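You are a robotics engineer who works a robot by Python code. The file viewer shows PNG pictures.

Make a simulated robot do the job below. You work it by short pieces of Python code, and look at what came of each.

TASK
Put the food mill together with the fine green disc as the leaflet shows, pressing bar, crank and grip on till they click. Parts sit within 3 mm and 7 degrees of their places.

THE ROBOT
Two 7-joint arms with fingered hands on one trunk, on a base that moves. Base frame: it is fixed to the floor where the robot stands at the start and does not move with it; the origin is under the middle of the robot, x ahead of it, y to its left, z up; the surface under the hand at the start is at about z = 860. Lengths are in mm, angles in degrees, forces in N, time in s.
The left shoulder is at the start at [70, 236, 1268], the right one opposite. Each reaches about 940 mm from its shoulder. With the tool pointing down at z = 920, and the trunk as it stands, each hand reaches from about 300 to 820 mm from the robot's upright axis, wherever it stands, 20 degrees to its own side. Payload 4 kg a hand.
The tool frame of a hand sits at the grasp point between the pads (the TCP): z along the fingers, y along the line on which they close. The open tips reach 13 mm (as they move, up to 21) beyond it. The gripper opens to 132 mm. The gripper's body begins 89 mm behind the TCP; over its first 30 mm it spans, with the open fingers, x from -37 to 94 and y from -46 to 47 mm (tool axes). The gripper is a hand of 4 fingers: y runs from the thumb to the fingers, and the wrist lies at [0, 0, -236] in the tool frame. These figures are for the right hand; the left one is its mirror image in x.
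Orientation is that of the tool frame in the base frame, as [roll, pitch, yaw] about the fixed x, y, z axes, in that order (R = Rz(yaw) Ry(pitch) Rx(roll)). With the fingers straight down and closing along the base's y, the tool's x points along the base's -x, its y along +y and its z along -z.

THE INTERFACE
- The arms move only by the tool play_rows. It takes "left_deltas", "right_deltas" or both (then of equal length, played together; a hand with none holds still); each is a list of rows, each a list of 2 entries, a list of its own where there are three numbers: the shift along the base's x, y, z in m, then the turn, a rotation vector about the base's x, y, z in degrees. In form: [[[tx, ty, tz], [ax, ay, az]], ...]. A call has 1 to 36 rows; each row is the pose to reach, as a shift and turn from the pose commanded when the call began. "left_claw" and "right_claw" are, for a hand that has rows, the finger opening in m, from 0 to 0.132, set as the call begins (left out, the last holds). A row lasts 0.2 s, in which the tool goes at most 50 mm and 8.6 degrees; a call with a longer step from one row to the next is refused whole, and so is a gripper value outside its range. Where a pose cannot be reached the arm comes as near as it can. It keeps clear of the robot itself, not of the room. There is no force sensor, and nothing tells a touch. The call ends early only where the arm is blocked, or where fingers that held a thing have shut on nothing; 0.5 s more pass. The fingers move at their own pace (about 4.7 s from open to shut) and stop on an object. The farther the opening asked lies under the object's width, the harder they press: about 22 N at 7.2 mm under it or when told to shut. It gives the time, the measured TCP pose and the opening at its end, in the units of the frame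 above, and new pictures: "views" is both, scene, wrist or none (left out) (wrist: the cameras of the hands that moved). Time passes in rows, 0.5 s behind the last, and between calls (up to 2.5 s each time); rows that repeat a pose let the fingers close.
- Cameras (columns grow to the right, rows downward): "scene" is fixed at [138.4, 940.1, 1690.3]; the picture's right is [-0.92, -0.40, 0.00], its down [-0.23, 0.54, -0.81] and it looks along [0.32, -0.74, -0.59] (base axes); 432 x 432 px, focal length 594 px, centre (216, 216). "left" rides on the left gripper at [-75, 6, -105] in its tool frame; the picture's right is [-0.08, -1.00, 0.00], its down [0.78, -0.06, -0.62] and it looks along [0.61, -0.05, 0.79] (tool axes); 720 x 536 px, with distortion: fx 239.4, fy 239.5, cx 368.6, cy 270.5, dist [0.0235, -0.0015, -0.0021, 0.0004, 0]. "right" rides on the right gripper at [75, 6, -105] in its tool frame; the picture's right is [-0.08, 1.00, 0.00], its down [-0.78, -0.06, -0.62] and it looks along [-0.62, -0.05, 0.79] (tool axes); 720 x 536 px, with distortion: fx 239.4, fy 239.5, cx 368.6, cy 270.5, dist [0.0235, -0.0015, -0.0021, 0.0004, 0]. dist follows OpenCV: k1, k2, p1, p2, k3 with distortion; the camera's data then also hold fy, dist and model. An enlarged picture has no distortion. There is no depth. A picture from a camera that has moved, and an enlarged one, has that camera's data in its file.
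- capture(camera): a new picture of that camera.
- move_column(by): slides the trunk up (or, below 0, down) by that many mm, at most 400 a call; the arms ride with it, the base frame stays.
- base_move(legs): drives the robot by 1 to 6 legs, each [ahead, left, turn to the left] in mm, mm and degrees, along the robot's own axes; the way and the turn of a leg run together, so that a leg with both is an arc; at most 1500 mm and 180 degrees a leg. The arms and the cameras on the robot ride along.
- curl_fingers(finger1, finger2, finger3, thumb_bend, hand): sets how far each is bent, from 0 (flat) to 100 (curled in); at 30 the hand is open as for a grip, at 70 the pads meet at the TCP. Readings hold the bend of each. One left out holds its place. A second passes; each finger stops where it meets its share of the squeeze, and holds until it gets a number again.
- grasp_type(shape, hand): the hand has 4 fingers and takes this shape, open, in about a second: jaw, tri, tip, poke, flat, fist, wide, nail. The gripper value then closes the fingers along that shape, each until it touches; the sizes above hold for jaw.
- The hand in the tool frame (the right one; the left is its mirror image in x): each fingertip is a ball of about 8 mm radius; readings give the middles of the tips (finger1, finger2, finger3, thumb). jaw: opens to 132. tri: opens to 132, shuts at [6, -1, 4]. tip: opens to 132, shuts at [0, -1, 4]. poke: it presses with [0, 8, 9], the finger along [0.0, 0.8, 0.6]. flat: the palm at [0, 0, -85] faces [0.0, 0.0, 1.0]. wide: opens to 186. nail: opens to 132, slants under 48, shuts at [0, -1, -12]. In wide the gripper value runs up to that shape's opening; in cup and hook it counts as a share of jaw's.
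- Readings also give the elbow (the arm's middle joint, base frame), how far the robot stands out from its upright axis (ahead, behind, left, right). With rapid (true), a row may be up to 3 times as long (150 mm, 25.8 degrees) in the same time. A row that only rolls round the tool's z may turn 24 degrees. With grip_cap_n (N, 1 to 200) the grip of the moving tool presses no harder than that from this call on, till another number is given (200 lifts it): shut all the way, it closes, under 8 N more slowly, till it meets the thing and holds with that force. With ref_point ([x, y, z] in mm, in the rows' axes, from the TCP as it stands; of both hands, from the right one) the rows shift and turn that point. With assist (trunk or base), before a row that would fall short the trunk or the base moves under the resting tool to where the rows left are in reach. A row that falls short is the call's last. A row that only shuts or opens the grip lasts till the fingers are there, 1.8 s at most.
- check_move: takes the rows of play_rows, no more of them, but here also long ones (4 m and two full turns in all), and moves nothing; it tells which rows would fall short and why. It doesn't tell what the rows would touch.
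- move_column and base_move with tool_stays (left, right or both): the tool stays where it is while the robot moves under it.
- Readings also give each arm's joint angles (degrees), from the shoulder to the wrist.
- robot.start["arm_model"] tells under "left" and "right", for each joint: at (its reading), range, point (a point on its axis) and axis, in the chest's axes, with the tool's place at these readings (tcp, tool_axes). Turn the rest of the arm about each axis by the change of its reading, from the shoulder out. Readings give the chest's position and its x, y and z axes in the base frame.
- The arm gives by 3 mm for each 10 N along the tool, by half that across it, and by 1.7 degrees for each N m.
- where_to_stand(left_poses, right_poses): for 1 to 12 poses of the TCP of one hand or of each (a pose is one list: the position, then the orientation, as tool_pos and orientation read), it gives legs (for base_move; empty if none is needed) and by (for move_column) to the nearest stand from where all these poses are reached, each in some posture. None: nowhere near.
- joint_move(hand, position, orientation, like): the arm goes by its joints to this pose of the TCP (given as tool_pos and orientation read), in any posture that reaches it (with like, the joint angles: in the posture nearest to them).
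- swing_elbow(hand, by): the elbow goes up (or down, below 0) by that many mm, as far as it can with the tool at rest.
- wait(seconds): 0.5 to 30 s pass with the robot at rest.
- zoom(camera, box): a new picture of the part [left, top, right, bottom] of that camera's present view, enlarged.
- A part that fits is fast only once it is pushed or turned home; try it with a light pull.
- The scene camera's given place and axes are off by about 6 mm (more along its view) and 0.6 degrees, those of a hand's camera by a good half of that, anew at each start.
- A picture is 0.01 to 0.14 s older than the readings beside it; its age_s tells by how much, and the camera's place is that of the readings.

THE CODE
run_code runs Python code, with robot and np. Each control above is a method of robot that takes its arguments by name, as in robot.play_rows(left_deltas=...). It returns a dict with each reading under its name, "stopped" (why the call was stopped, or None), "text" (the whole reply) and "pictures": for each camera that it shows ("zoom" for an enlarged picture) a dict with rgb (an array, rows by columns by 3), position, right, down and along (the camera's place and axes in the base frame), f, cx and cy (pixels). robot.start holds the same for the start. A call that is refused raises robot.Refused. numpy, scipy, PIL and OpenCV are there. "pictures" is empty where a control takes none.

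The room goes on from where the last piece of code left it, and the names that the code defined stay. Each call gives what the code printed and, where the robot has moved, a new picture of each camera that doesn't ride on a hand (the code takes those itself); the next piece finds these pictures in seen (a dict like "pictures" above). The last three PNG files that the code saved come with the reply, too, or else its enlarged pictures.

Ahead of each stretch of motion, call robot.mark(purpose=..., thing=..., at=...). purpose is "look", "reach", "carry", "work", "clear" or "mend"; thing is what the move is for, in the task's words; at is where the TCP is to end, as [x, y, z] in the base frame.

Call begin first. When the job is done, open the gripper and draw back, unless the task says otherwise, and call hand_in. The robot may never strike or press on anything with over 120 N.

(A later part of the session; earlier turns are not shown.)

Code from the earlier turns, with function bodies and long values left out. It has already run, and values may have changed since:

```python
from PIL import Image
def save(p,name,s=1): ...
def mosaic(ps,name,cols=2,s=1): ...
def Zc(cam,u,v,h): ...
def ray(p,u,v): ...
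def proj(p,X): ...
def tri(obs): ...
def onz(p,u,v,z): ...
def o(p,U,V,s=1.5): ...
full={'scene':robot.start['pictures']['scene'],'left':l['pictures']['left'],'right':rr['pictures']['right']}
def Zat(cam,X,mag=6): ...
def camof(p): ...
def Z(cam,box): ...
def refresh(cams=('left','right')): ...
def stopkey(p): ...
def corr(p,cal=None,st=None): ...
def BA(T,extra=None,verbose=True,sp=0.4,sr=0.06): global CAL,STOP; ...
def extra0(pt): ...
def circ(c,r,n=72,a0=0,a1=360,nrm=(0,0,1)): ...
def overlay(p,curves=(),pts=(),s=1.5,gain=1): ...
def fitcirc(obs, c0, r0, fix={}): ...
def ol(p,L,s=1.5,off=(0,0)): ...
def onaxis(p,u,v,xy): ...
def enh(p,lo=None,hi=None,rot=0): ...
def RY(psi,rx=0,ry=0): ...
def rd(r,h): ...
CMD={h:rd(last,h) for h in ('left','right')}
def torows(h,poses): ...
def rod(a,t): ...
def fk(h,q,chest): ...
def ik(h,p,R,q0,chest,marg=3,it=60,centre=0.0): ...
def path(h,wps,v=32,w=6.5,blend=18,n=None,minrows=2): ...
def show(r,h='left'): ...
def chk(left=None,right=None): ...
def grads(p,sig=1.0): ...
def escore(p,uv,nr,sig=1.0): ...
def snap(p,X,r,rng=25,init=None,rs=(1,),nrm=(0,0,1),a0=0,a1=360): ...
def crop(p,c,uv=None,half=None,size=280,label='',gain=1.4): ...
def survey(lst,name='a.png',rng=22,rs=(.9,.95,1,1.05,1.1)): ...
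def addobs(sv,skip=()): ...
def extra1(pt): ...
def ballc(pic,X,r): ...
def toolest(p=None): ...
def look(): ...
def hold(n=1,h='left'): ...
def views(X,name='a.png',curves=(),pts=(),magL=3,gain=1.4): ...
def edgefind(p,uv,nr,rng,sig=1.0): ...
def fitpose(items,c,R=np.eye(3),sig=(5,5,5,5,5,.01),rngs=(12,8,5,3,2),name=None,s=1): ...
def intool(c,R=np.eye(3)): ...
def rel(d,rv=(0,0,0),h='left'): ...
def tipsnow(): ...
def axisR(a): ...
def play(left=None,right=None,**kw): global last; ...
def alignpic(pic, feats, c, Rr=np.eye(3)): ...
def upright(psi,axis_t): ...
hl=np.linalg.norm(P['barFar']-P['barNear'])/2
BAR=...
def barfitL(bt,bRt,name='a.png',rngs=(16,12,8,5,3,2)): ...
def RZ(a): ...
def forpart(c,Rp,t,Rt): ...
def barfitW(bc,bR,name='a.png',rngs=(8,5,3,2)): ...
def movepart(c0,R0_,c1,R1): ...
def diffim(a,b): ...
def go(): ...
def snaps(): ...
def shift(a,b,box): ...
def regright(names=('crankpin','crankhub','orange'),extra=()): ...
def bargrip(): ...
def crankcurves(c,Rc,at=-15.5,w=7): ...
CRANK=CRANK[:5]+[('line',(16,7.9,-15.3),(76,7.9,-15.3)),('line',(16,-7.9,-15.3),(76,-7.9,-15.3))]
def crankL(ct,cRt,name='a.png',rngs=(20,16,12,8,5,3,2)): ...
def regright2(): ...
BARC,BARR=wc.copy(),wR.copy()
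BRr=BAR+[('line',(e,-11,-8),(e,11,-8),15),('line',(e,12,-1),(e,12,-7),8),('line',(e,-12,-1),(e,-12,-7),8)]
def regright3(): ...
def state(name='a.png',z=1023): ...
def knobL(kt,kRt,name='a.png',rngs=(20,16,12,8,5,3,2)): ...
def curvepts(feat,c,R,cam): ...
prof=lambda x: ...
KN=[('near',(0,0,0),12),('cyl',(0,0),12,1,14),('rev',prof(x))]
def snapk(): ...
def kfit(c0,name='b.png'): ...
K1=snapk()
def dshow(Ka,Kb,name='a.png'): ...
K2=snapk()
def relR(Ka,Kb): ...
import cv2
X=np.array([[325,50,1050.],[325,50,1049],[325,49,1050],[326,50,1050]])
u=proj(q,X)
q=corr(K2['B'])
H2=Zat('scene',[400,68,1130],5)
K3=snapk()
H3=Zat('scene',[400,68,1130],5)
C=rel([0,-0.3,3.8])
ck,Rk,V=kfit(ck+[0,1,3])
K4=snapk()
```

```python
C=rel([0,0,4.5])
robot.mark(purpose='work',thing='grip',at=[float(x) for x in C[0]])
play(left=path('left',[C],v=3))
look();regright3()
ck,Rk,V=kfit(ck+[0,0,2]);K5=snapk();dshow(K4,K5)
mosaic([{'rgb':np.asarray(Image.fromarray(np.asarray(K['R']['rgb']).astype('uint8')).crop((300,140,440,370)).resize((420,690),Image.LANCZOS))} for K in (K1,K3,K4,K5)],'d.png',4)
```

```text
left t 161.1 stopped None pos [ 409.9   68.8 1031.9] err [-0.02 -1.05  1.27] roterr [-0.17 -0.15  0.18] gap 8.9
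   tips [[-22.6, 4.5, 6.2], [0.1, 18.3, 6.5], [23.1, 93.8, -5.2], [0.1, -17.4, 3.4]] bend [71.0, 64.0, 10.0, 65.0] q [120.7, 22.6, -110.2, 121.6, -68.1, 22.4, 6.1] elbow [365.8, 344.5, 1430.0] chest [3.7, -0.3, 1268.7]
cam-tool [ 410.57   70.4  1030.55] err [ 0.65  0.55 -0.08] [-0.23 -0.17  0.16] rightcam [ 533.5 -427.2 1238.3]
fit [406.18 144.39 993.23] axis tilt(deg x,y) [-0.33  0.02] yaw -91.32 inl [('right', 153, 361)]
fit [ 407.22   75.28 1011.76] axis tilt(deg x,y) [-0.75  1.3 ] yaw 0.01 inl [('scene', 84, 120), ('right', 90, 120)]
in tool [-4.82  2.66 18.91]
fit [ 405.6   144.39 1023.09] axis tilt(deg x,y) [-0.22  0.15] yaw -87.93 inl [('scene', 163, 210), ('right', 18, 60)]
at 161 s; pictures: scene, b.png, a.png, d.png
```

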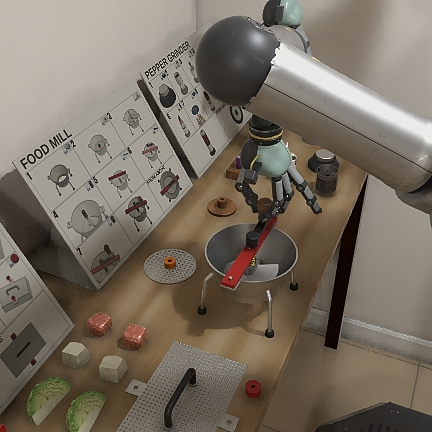

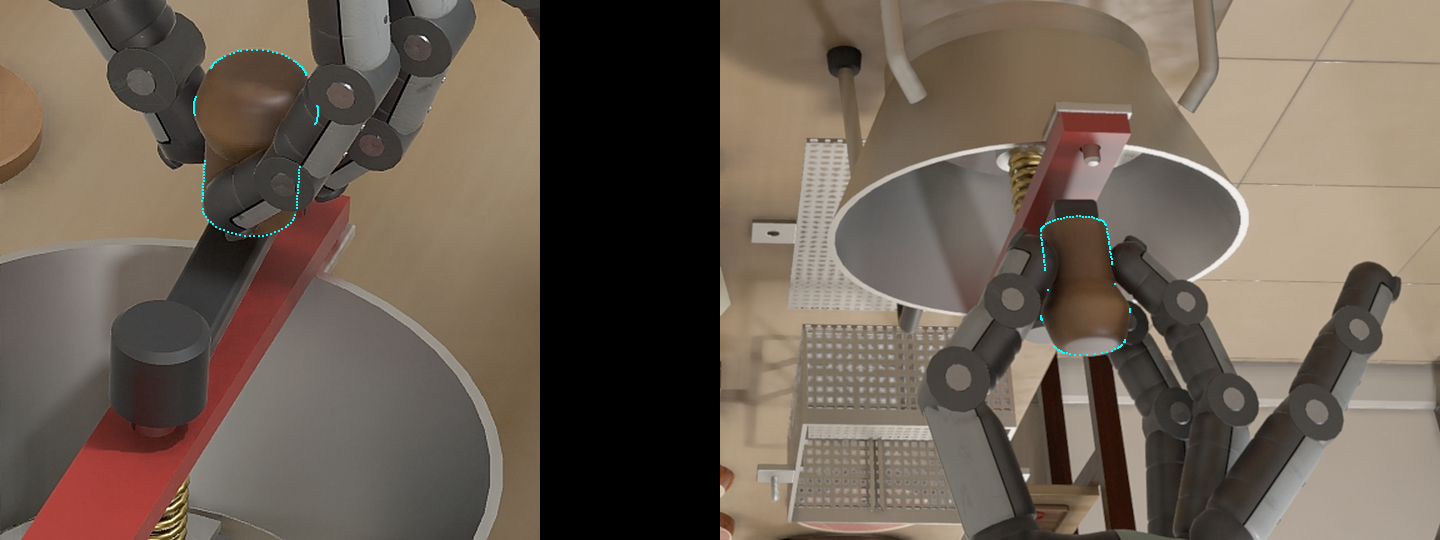

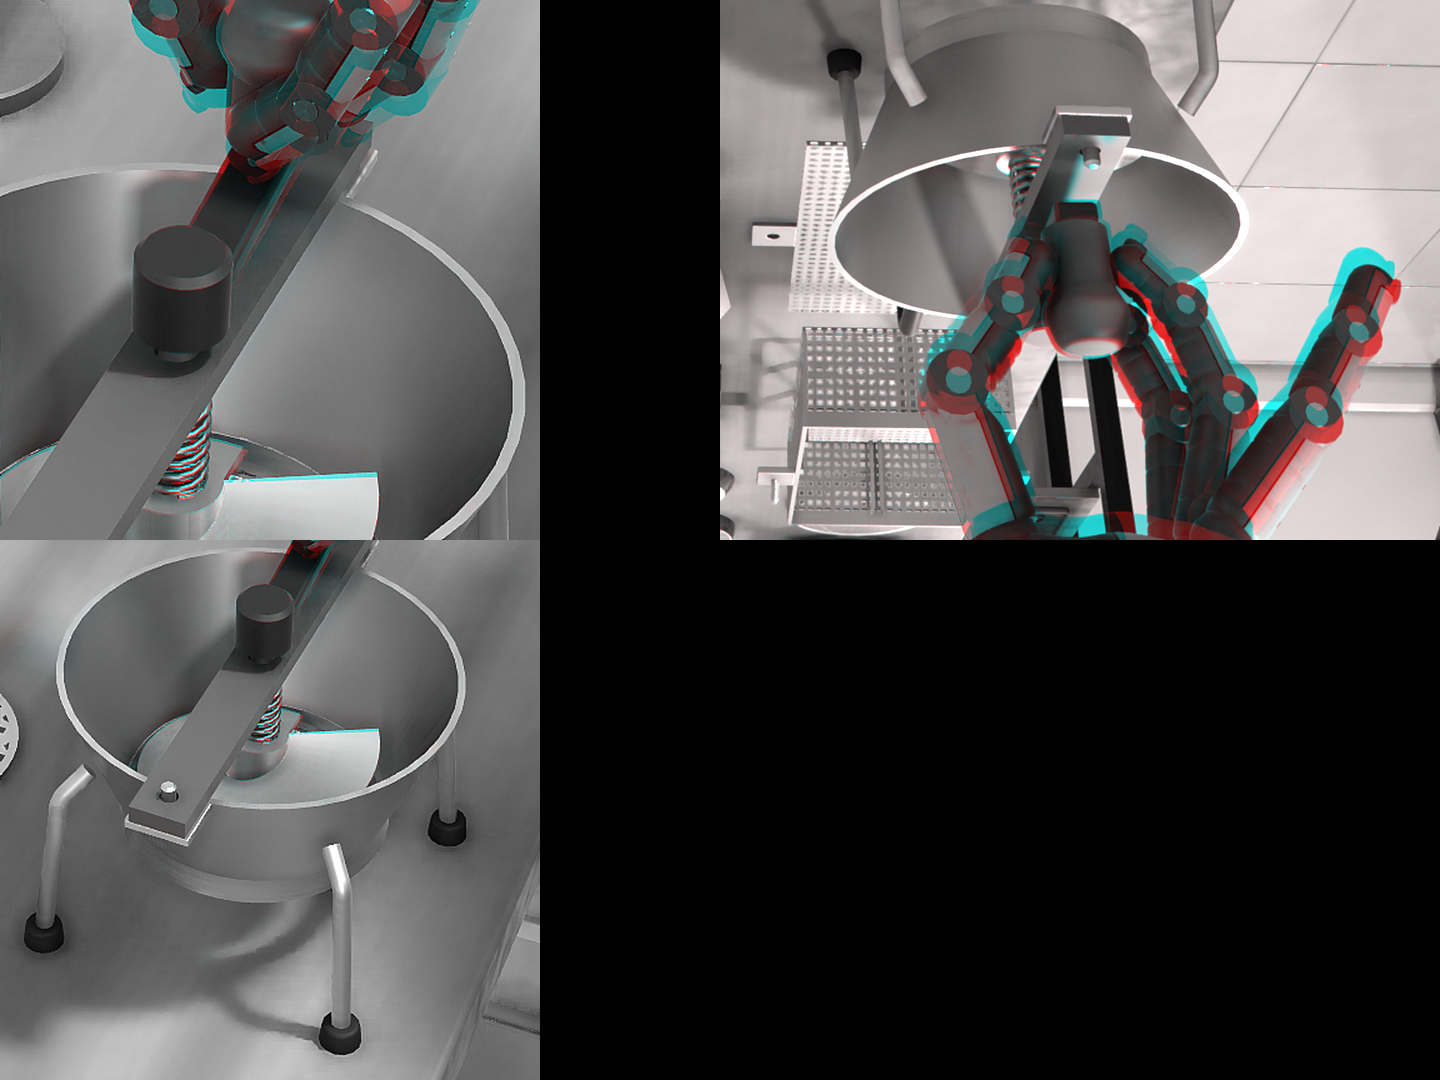

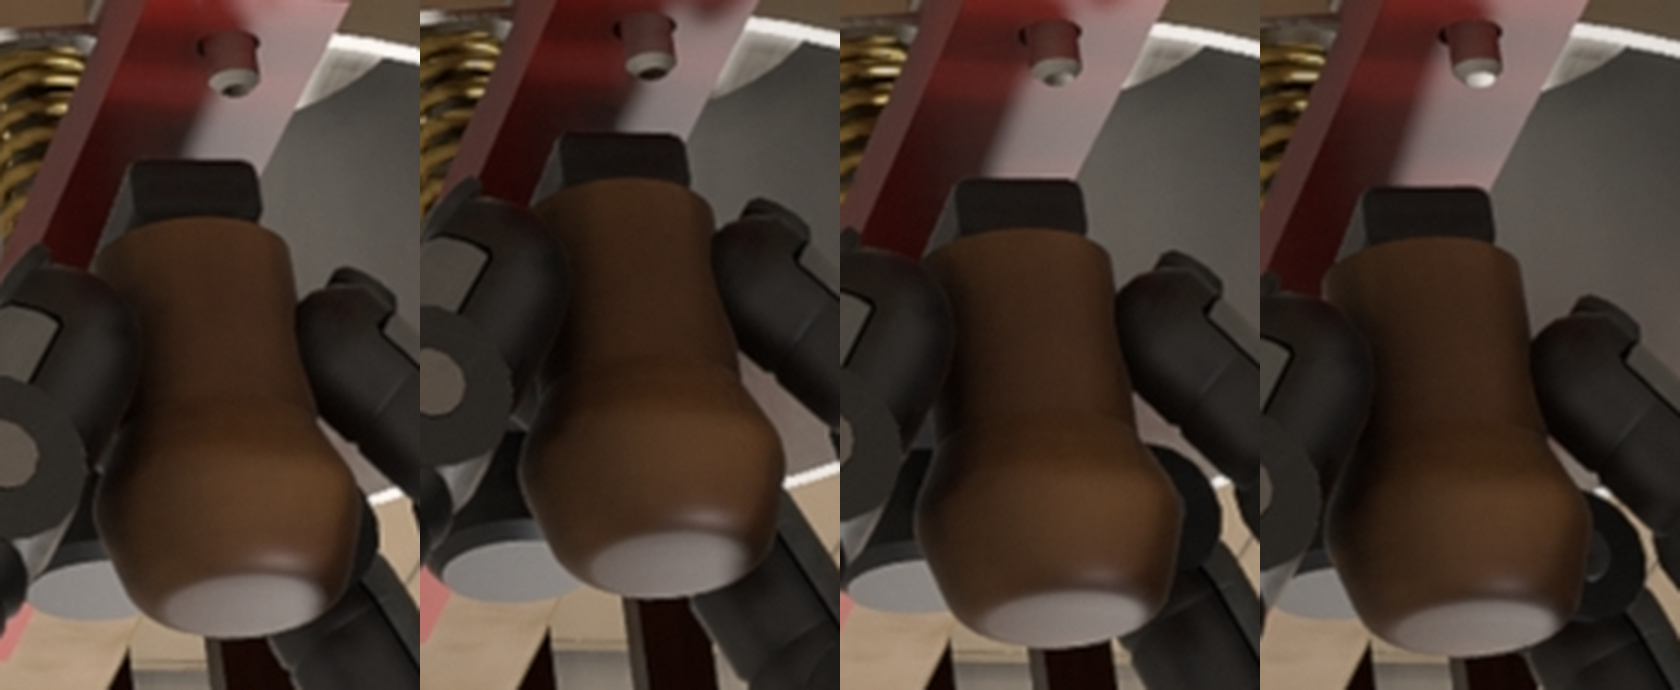

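```python
C=rel([-3,0,0])
robot.mark(purpose='work',thing='crank',at=[float(x) for x in C[0]])
play(left=path('left',[C],n=2))
robot.mark(purpose='clear',thing='grip',at=[400.,60.,1130.])
play(left=hold(1),left_claw=0.056)
look();regright3()
ck,Rk,V=kfit([405,74.5,1009.3]);K6=snapk();dshow(K5,K6)
mosaic([{'rgb':np.asarray(Image.fromarray(np.asarray(K['R']['rgb']).astype('uint8')).crop((300,140,440,370)).resize((420,690),Image.LANCZOS))} for K in (K1,K3,K5,K6)],'d.png',4)
V=views(np.array([405,85,1022.]),'c.png')
```

```text
left t 161.8 stopped None pos [ 406.4   69.  1032. ] err [-0.52 -0.85  1.37] roterr [-0.18 -0.25  0.18] gap 10.4
   tips [[-23.6, 3.5, 5.4], [0.1, 18.3, 6.5], [23.1, 93.8, -5.2], [0.1, -17.4, 3.4]] bend [72.0, 64.0, 10.0, 65.0] q [120.7, 22.7, -110.0, 122.2, -68.1, 22.2, 6.7] elbow [365.8, 344.5, 1430.0] chest [3.7, -0.4, 1268.7]
left t 163.7 stopped None pos [ 406.3   68.7 1032.5] err [-0.62 -1.15  1.87] roterr [-0.08 -0.26  0.18] gap 57.0
   tips [[-23.2, 36.0, 5.4], [0.3, 37.1, 5.5], [22.9, 95.0, -6.1], [0.0, -38.9, 2.8]] bend [53.0, 52.0, 7.0, 53.0] q [120.8, 22.6, -110.0, 122.2, -68.1, 22.3, 6.7] elbow [361.8, 342.3, 1428.9] chest [3.5, -0.7, 1268.7]
cam-tool [ 407.43   68.51 1031.1 ] err [ 0.51 -1.34  0.47] [-0.12 -0.21  0.16] rightcam [ 533.4 -427.6 1238.1]
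fit [406.08 144.39 993.25] axis tilt(deg x,y) [-0.33  0.02] yaw -91.32 inl [('right', 183, 361)]
fit [ 403.77   72.96 1009.12] axis tilt(deg x,y) [-0.21  1.24] yaw 0.0 inl [('scene', 115, 120), ('right', 111, 120)]
in tool [-4.35  2.82 22.12]
fit [ 406.04  143.54 1023.12] axis tilt(deg x,y) [ 0.31 -0.18] yaw -91.93 inl [('scene', 159, 210), ('right', 17, 60)]
at 164 s; pictures: scene, a.png, d.png, c.png
```

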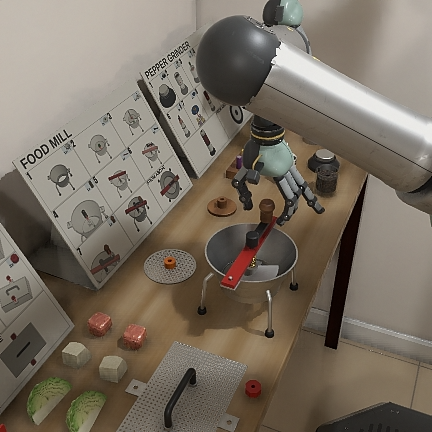

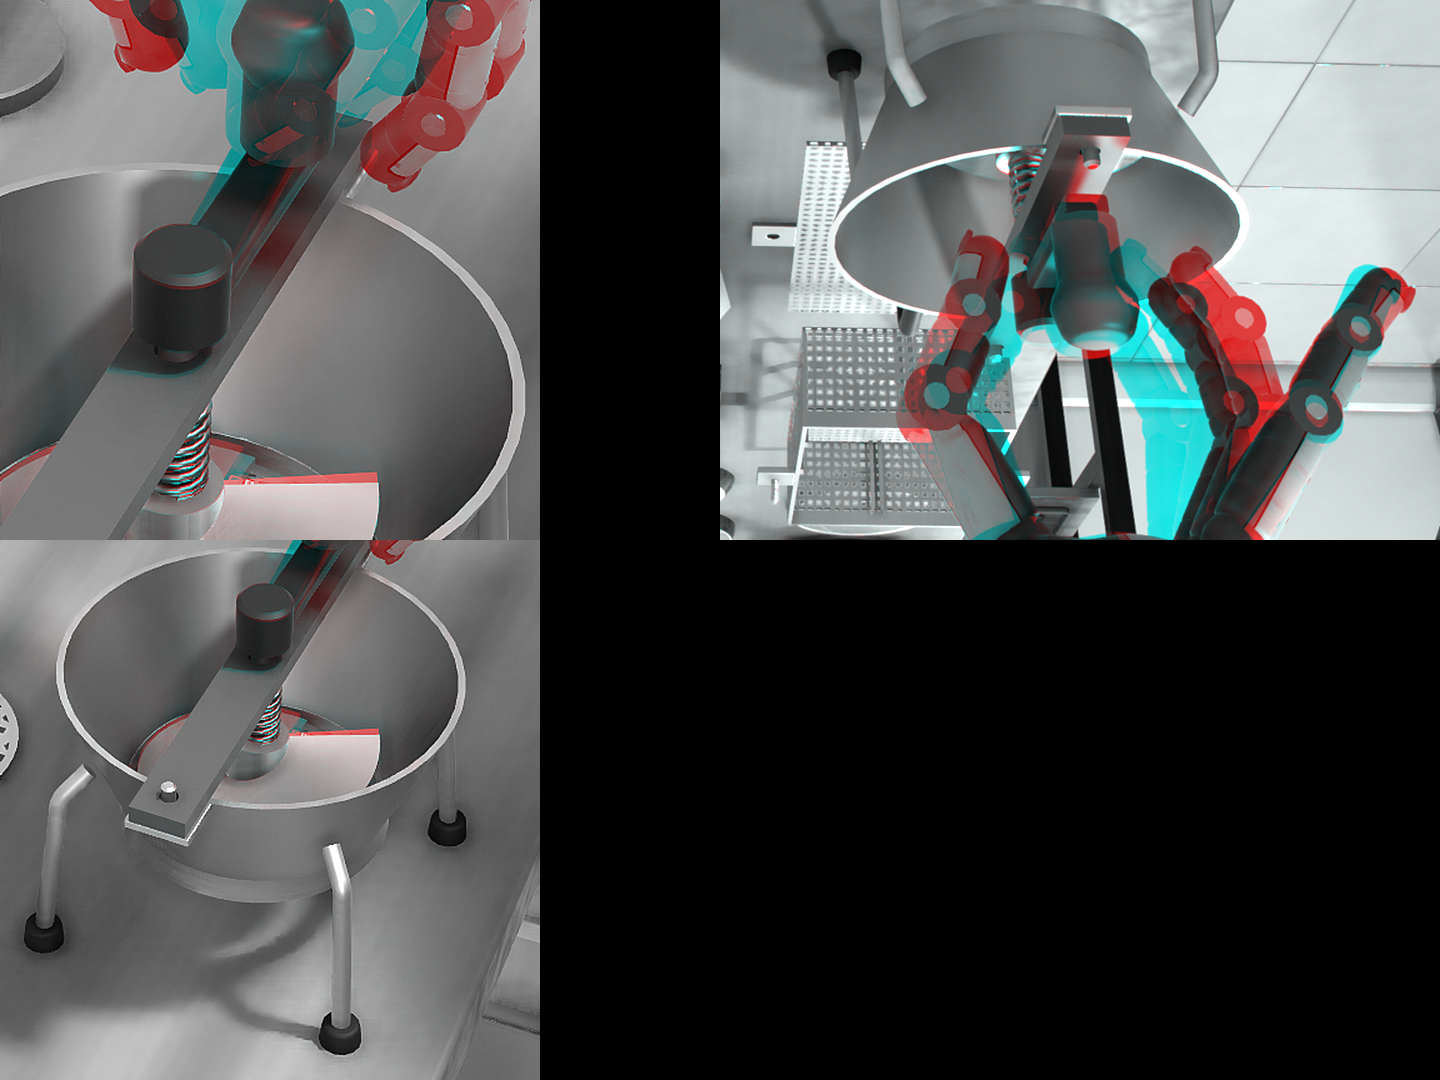

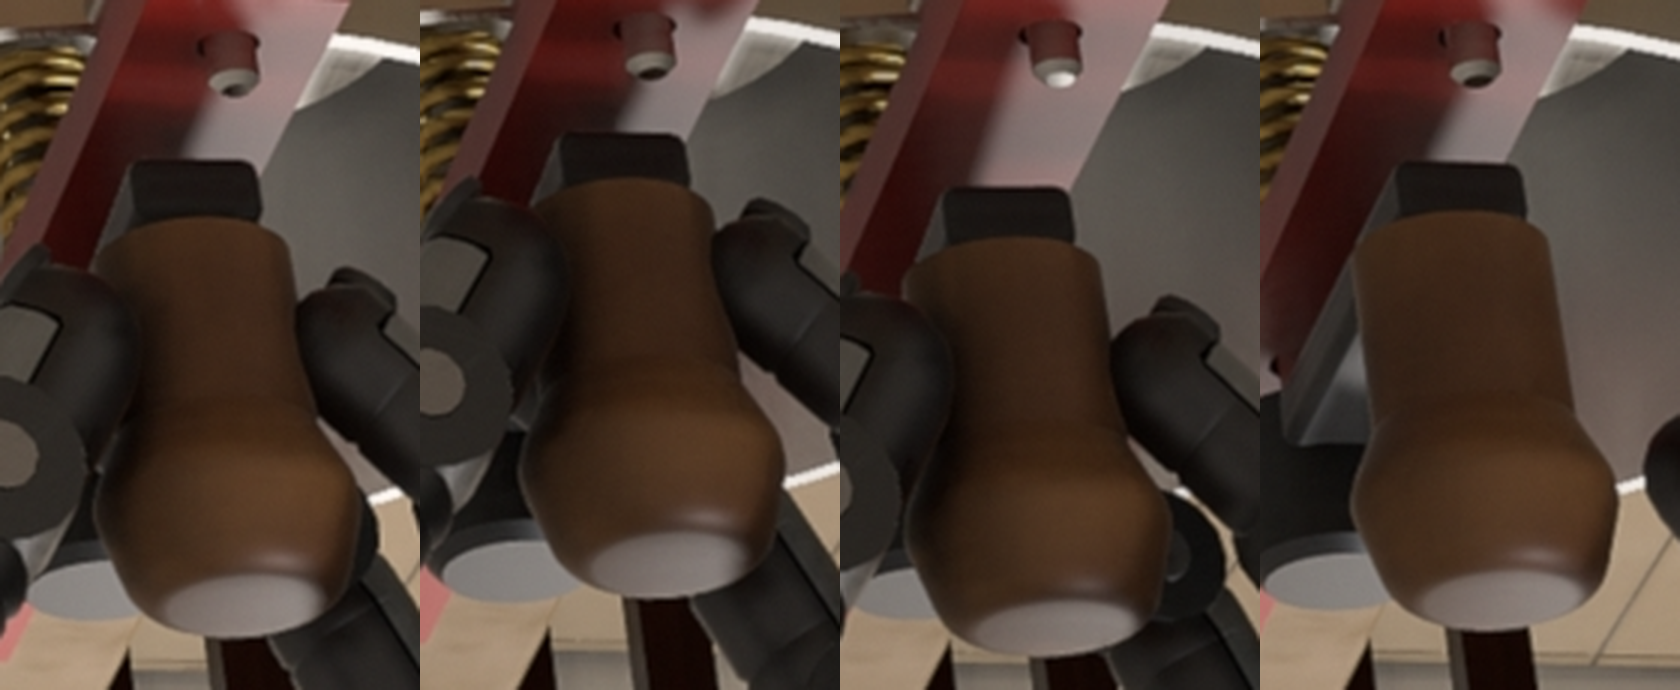

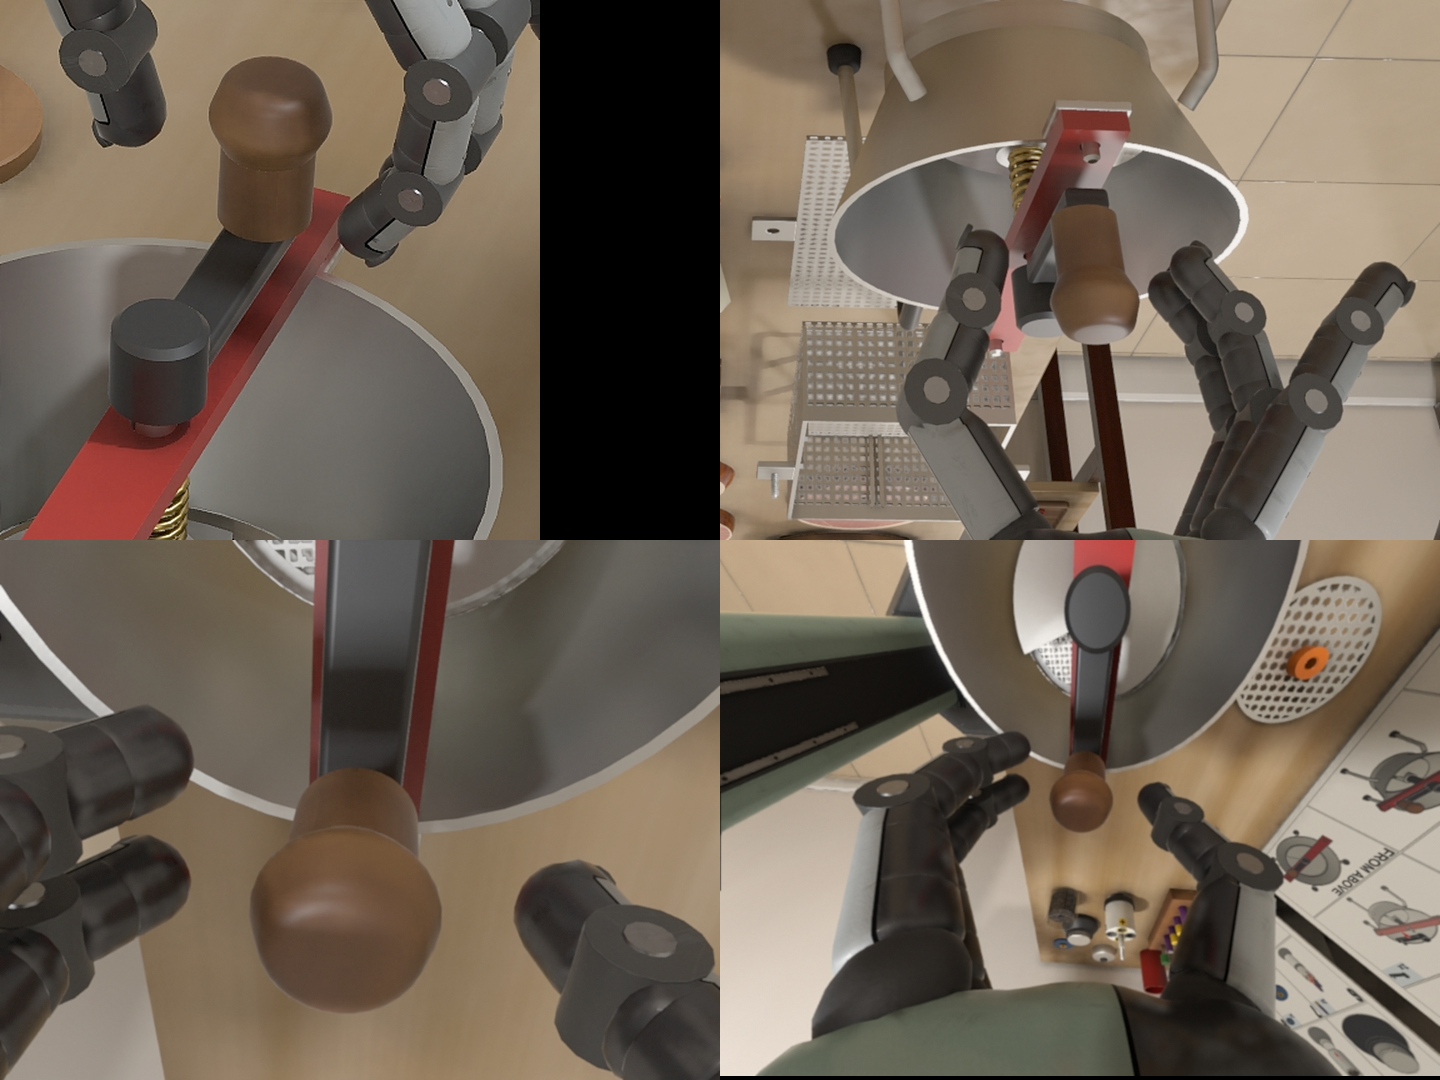

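```python
p0,R0_=CMD['left']
pe=np.array([365.,90,1150])
robot.mark(purpose='clear',thing='food mill',at=[float(x) for x in pe])
P=path('left',[(p0+[0,0,65],R0_),(pe,R0_)],v=28,blend=14)
chk(left=P)
play(left=P,left_claw=0.11,grip_cap_n=200)
look();regright3()
S_=Zat('scene',[406,125,990],5);R_=Zat('right',[406,120,990],6)
ck,Rk=fitpose([(Zat('scene',[405,85,1022],6),KN),(R_,KN)],ck,np.eye(3),sig=(3,3,3,3,3,.01),rngs=(8,5,3,2))
CRn=CRANK[:4]+CRANK[5:]
cC,RC=fitpose([(S_,CRn),(R_,CRn)],[406,143.6,1023.1],RZ(-91.9),sig=(2,2,2,1,1,3),rngs=(8,5,3,2))
L_=Zat('left',[406,144,950],2)
mosaic([overlay(S_,s=1.25,gain=1.4),overlay(R_,s=1,gain=1.4),overlay(L_,s=1,gain=1.2),overlay(full['left'],s=1,gain=1.2)],'a.png')
sc=robot.capture(camera='scene')['pictures']['scene']
a=robot.start['pictures']['scene']
big=lambda r:{'rgb':np.asarray(Image.fromarray(np.asarray(r).astype('uint8')).resize((648,648),Image.LANCZOS))}
mosaic([big(a['rgb']),big(sc['rgb']),big(diffim(a,sc)['rgb'])],'b.png',3)
```

```text
left t 165.5 stopped None pos [ 365.4   89.3 1150.6] err [ 0.4 -0.7  0.6] roterr [-0.08 -0.26  0.18] gap 108.2
   tips [[-22.3, 63.3, 6.0], [0.4, 63.6, 5.1], [23.1, 102.3, -12.3], [-0.2, -63.9, 4.2]] bend [37.0, 37.0, 1.0, 38.0] q [137.5, 28.8, -103.6, 127.5, -71.0, 41.0, 8.7] elbow [289.5, 376.8, 1497.6] chest [3.7, 0.1, 1268.9]
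cam-tool [ 365.86   88.83 1151.03] err [ 0.86 -1.17  1.03] [-0.22 -0.29  0.06] rightcam [ 533.4 -427.4 1238.1]
fit [406.17 144.39 993.15] axis tilt(deg x,y) [-0.33  0.02] yaw -91.32 inl [('right', 240, 361)]
fit [ 403.85   72.88 1009.09] axis tilt(deg x,y) [-0.38  1.39] yaw 0.0 inl [('scene', 116, 120), ('right', 109, 120)]
fit [ 405.94  143.54 1023.13] axis tilt(deg x,y) [ 0.32 -0.12] yaw -91.82 inl [('scene', 168, 210), ('right', 95, 210)]
at 166 s; pictures: scene, a.png, b.png
```

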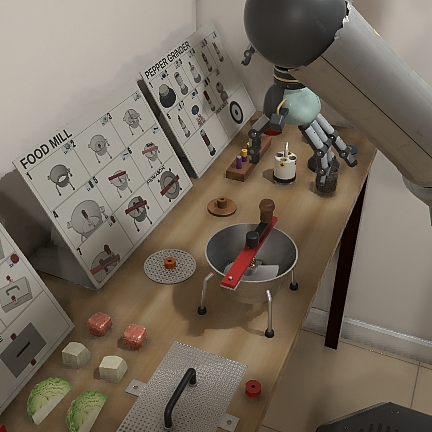

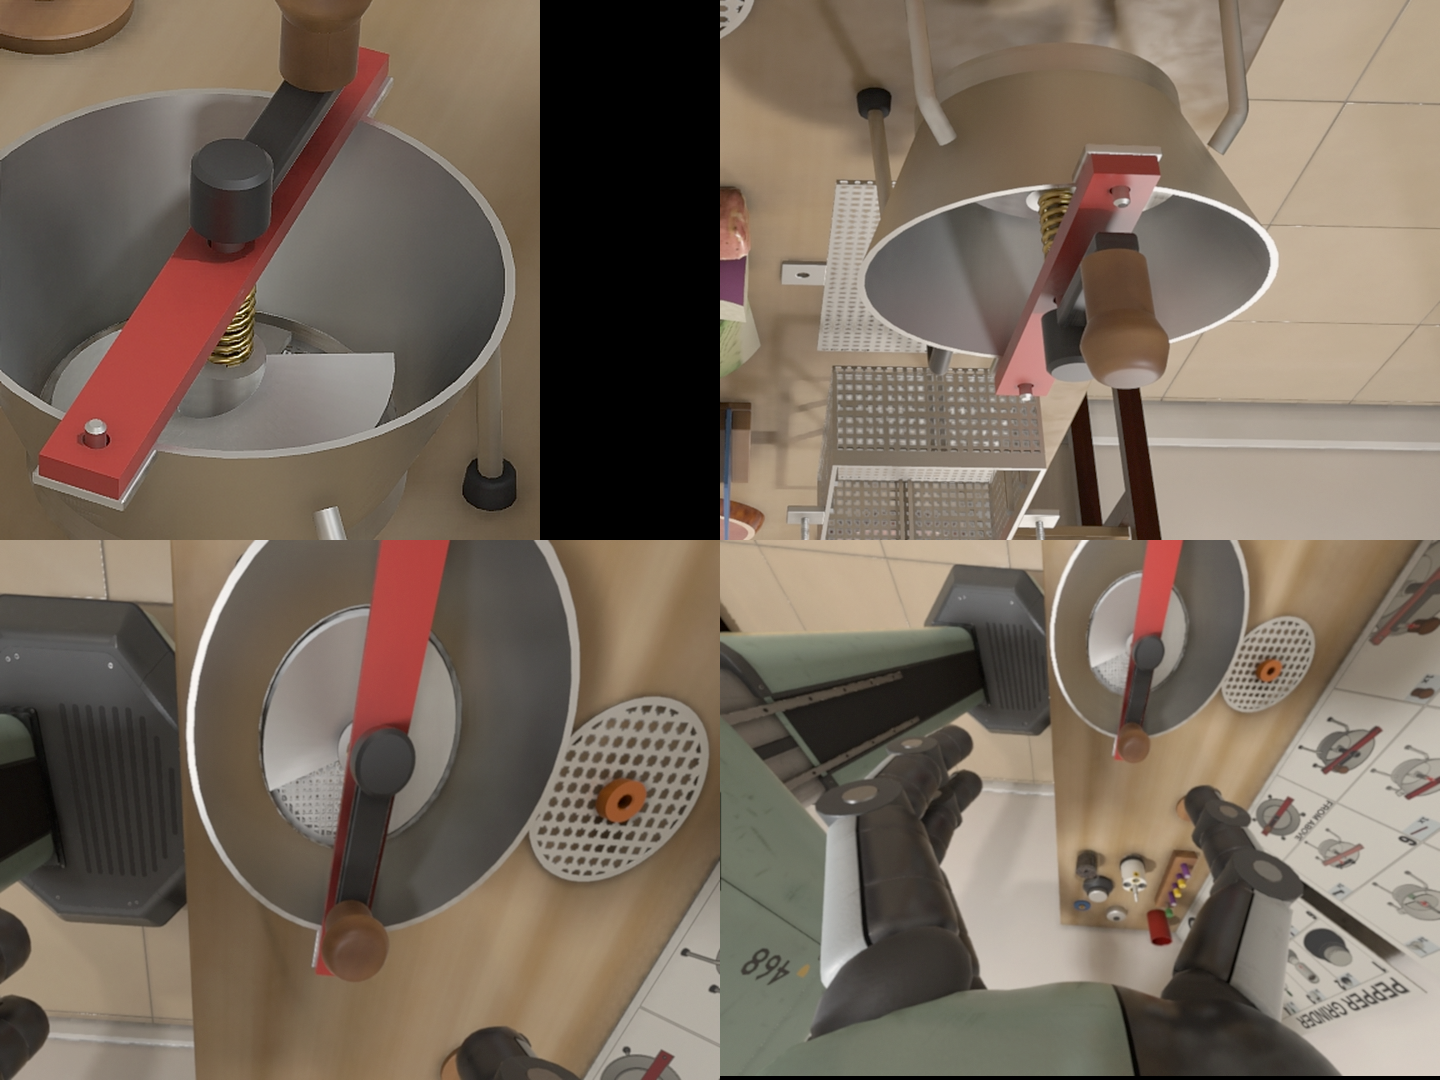

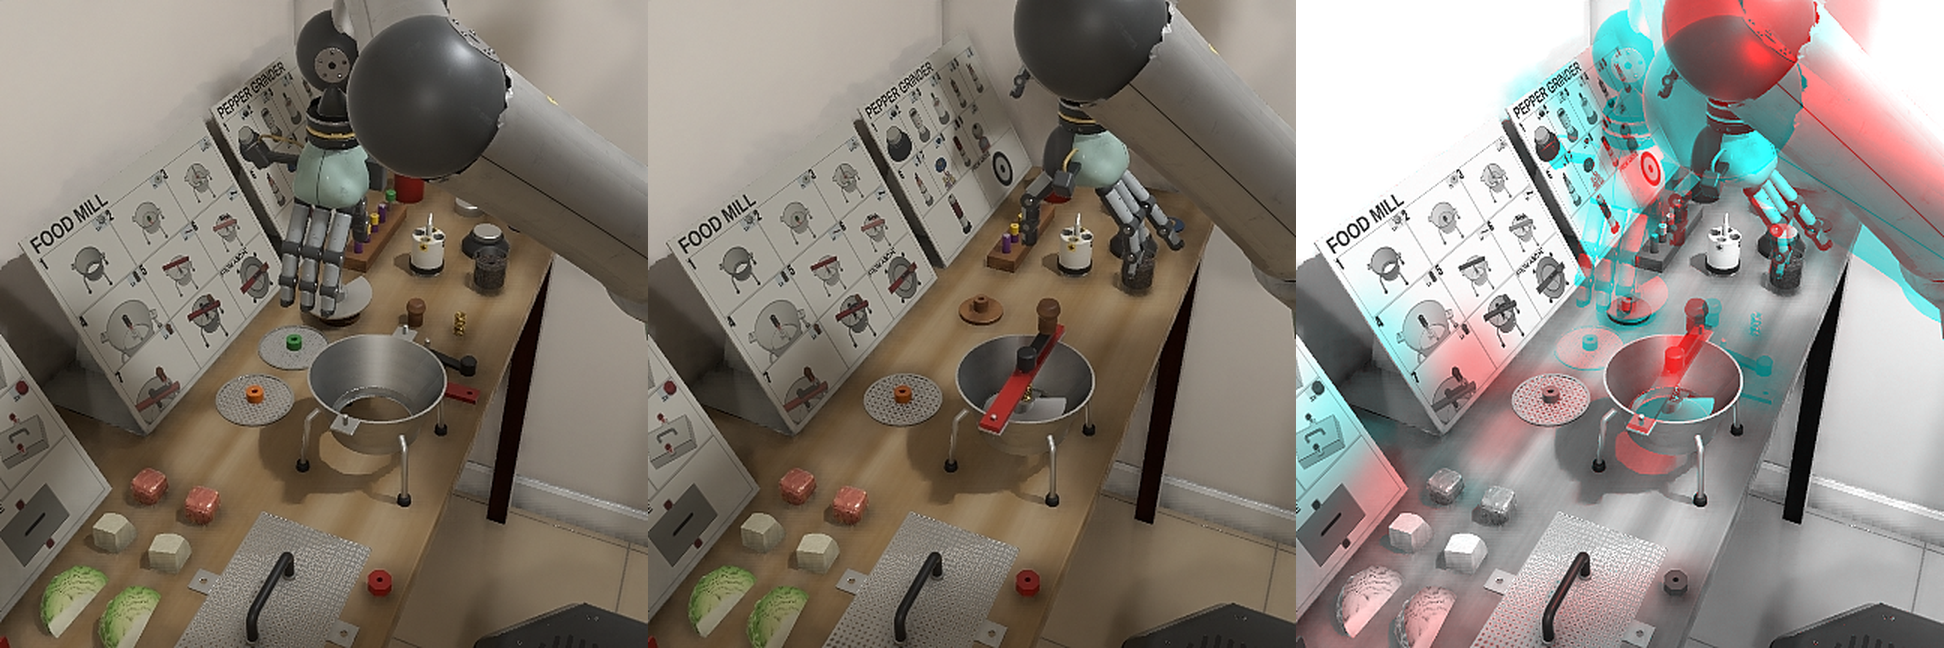

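```python
e=hl+12
BS=BAR+[('line',(-e,-11,-8),(-e,11,-8),15),('line',(-e,-12,-8),(0,-12,-8),30)]
S1=Zat('scene',BARC-BARR[:,0]*55,6);S2=Zat('scene',BARC+BARR[:,0]*70,6);R1=Zat('right',BARC,6)
c,Rr=fitpose([(S1,BS),(S2,BS),(R1,BRr)],BARC,BARR,sig=(5,5,5,3,3,2),rngs=(5,3,2));print(BARC)
z1=robot.zoom(camera='scene',box=[10,80,215,285])['pictures']['zoom']
z2=robot.zoom(camera='scene',box=[112,158,192,238])['pictures']['zoom']
z3=robot.zoom(camera='scene',box=[180,190,330,340])['pictures']['zoom']
mosaic([big(np.clip(np.asarray(z['rgb'])*1.5,0,255)) for z in (z1,z2,z3)],'b.png',3)
```

```text
fit [406.47 144.41 993.03] axis tilt(deg x,y) [-0.51  0.03] yaw -91.29 inl [('scene', 184, 375), ('scene', 107, 375), ('right', 236, 361)]
[406.4  144.39 993.02]
at 166 s; pictures: b.png
```

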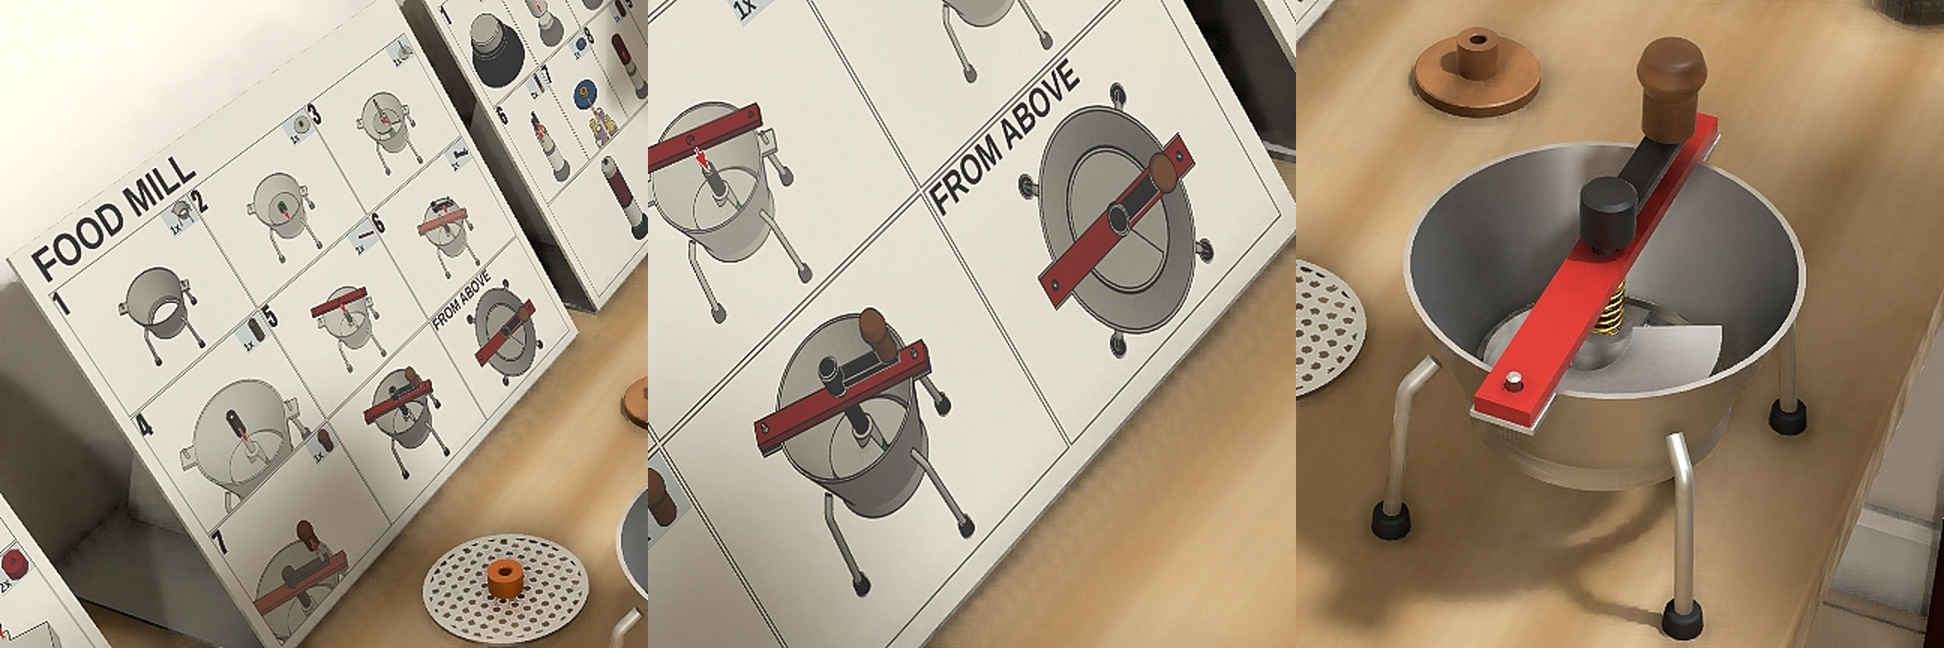

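Request:
hand_in()

```text
Handed in.
```

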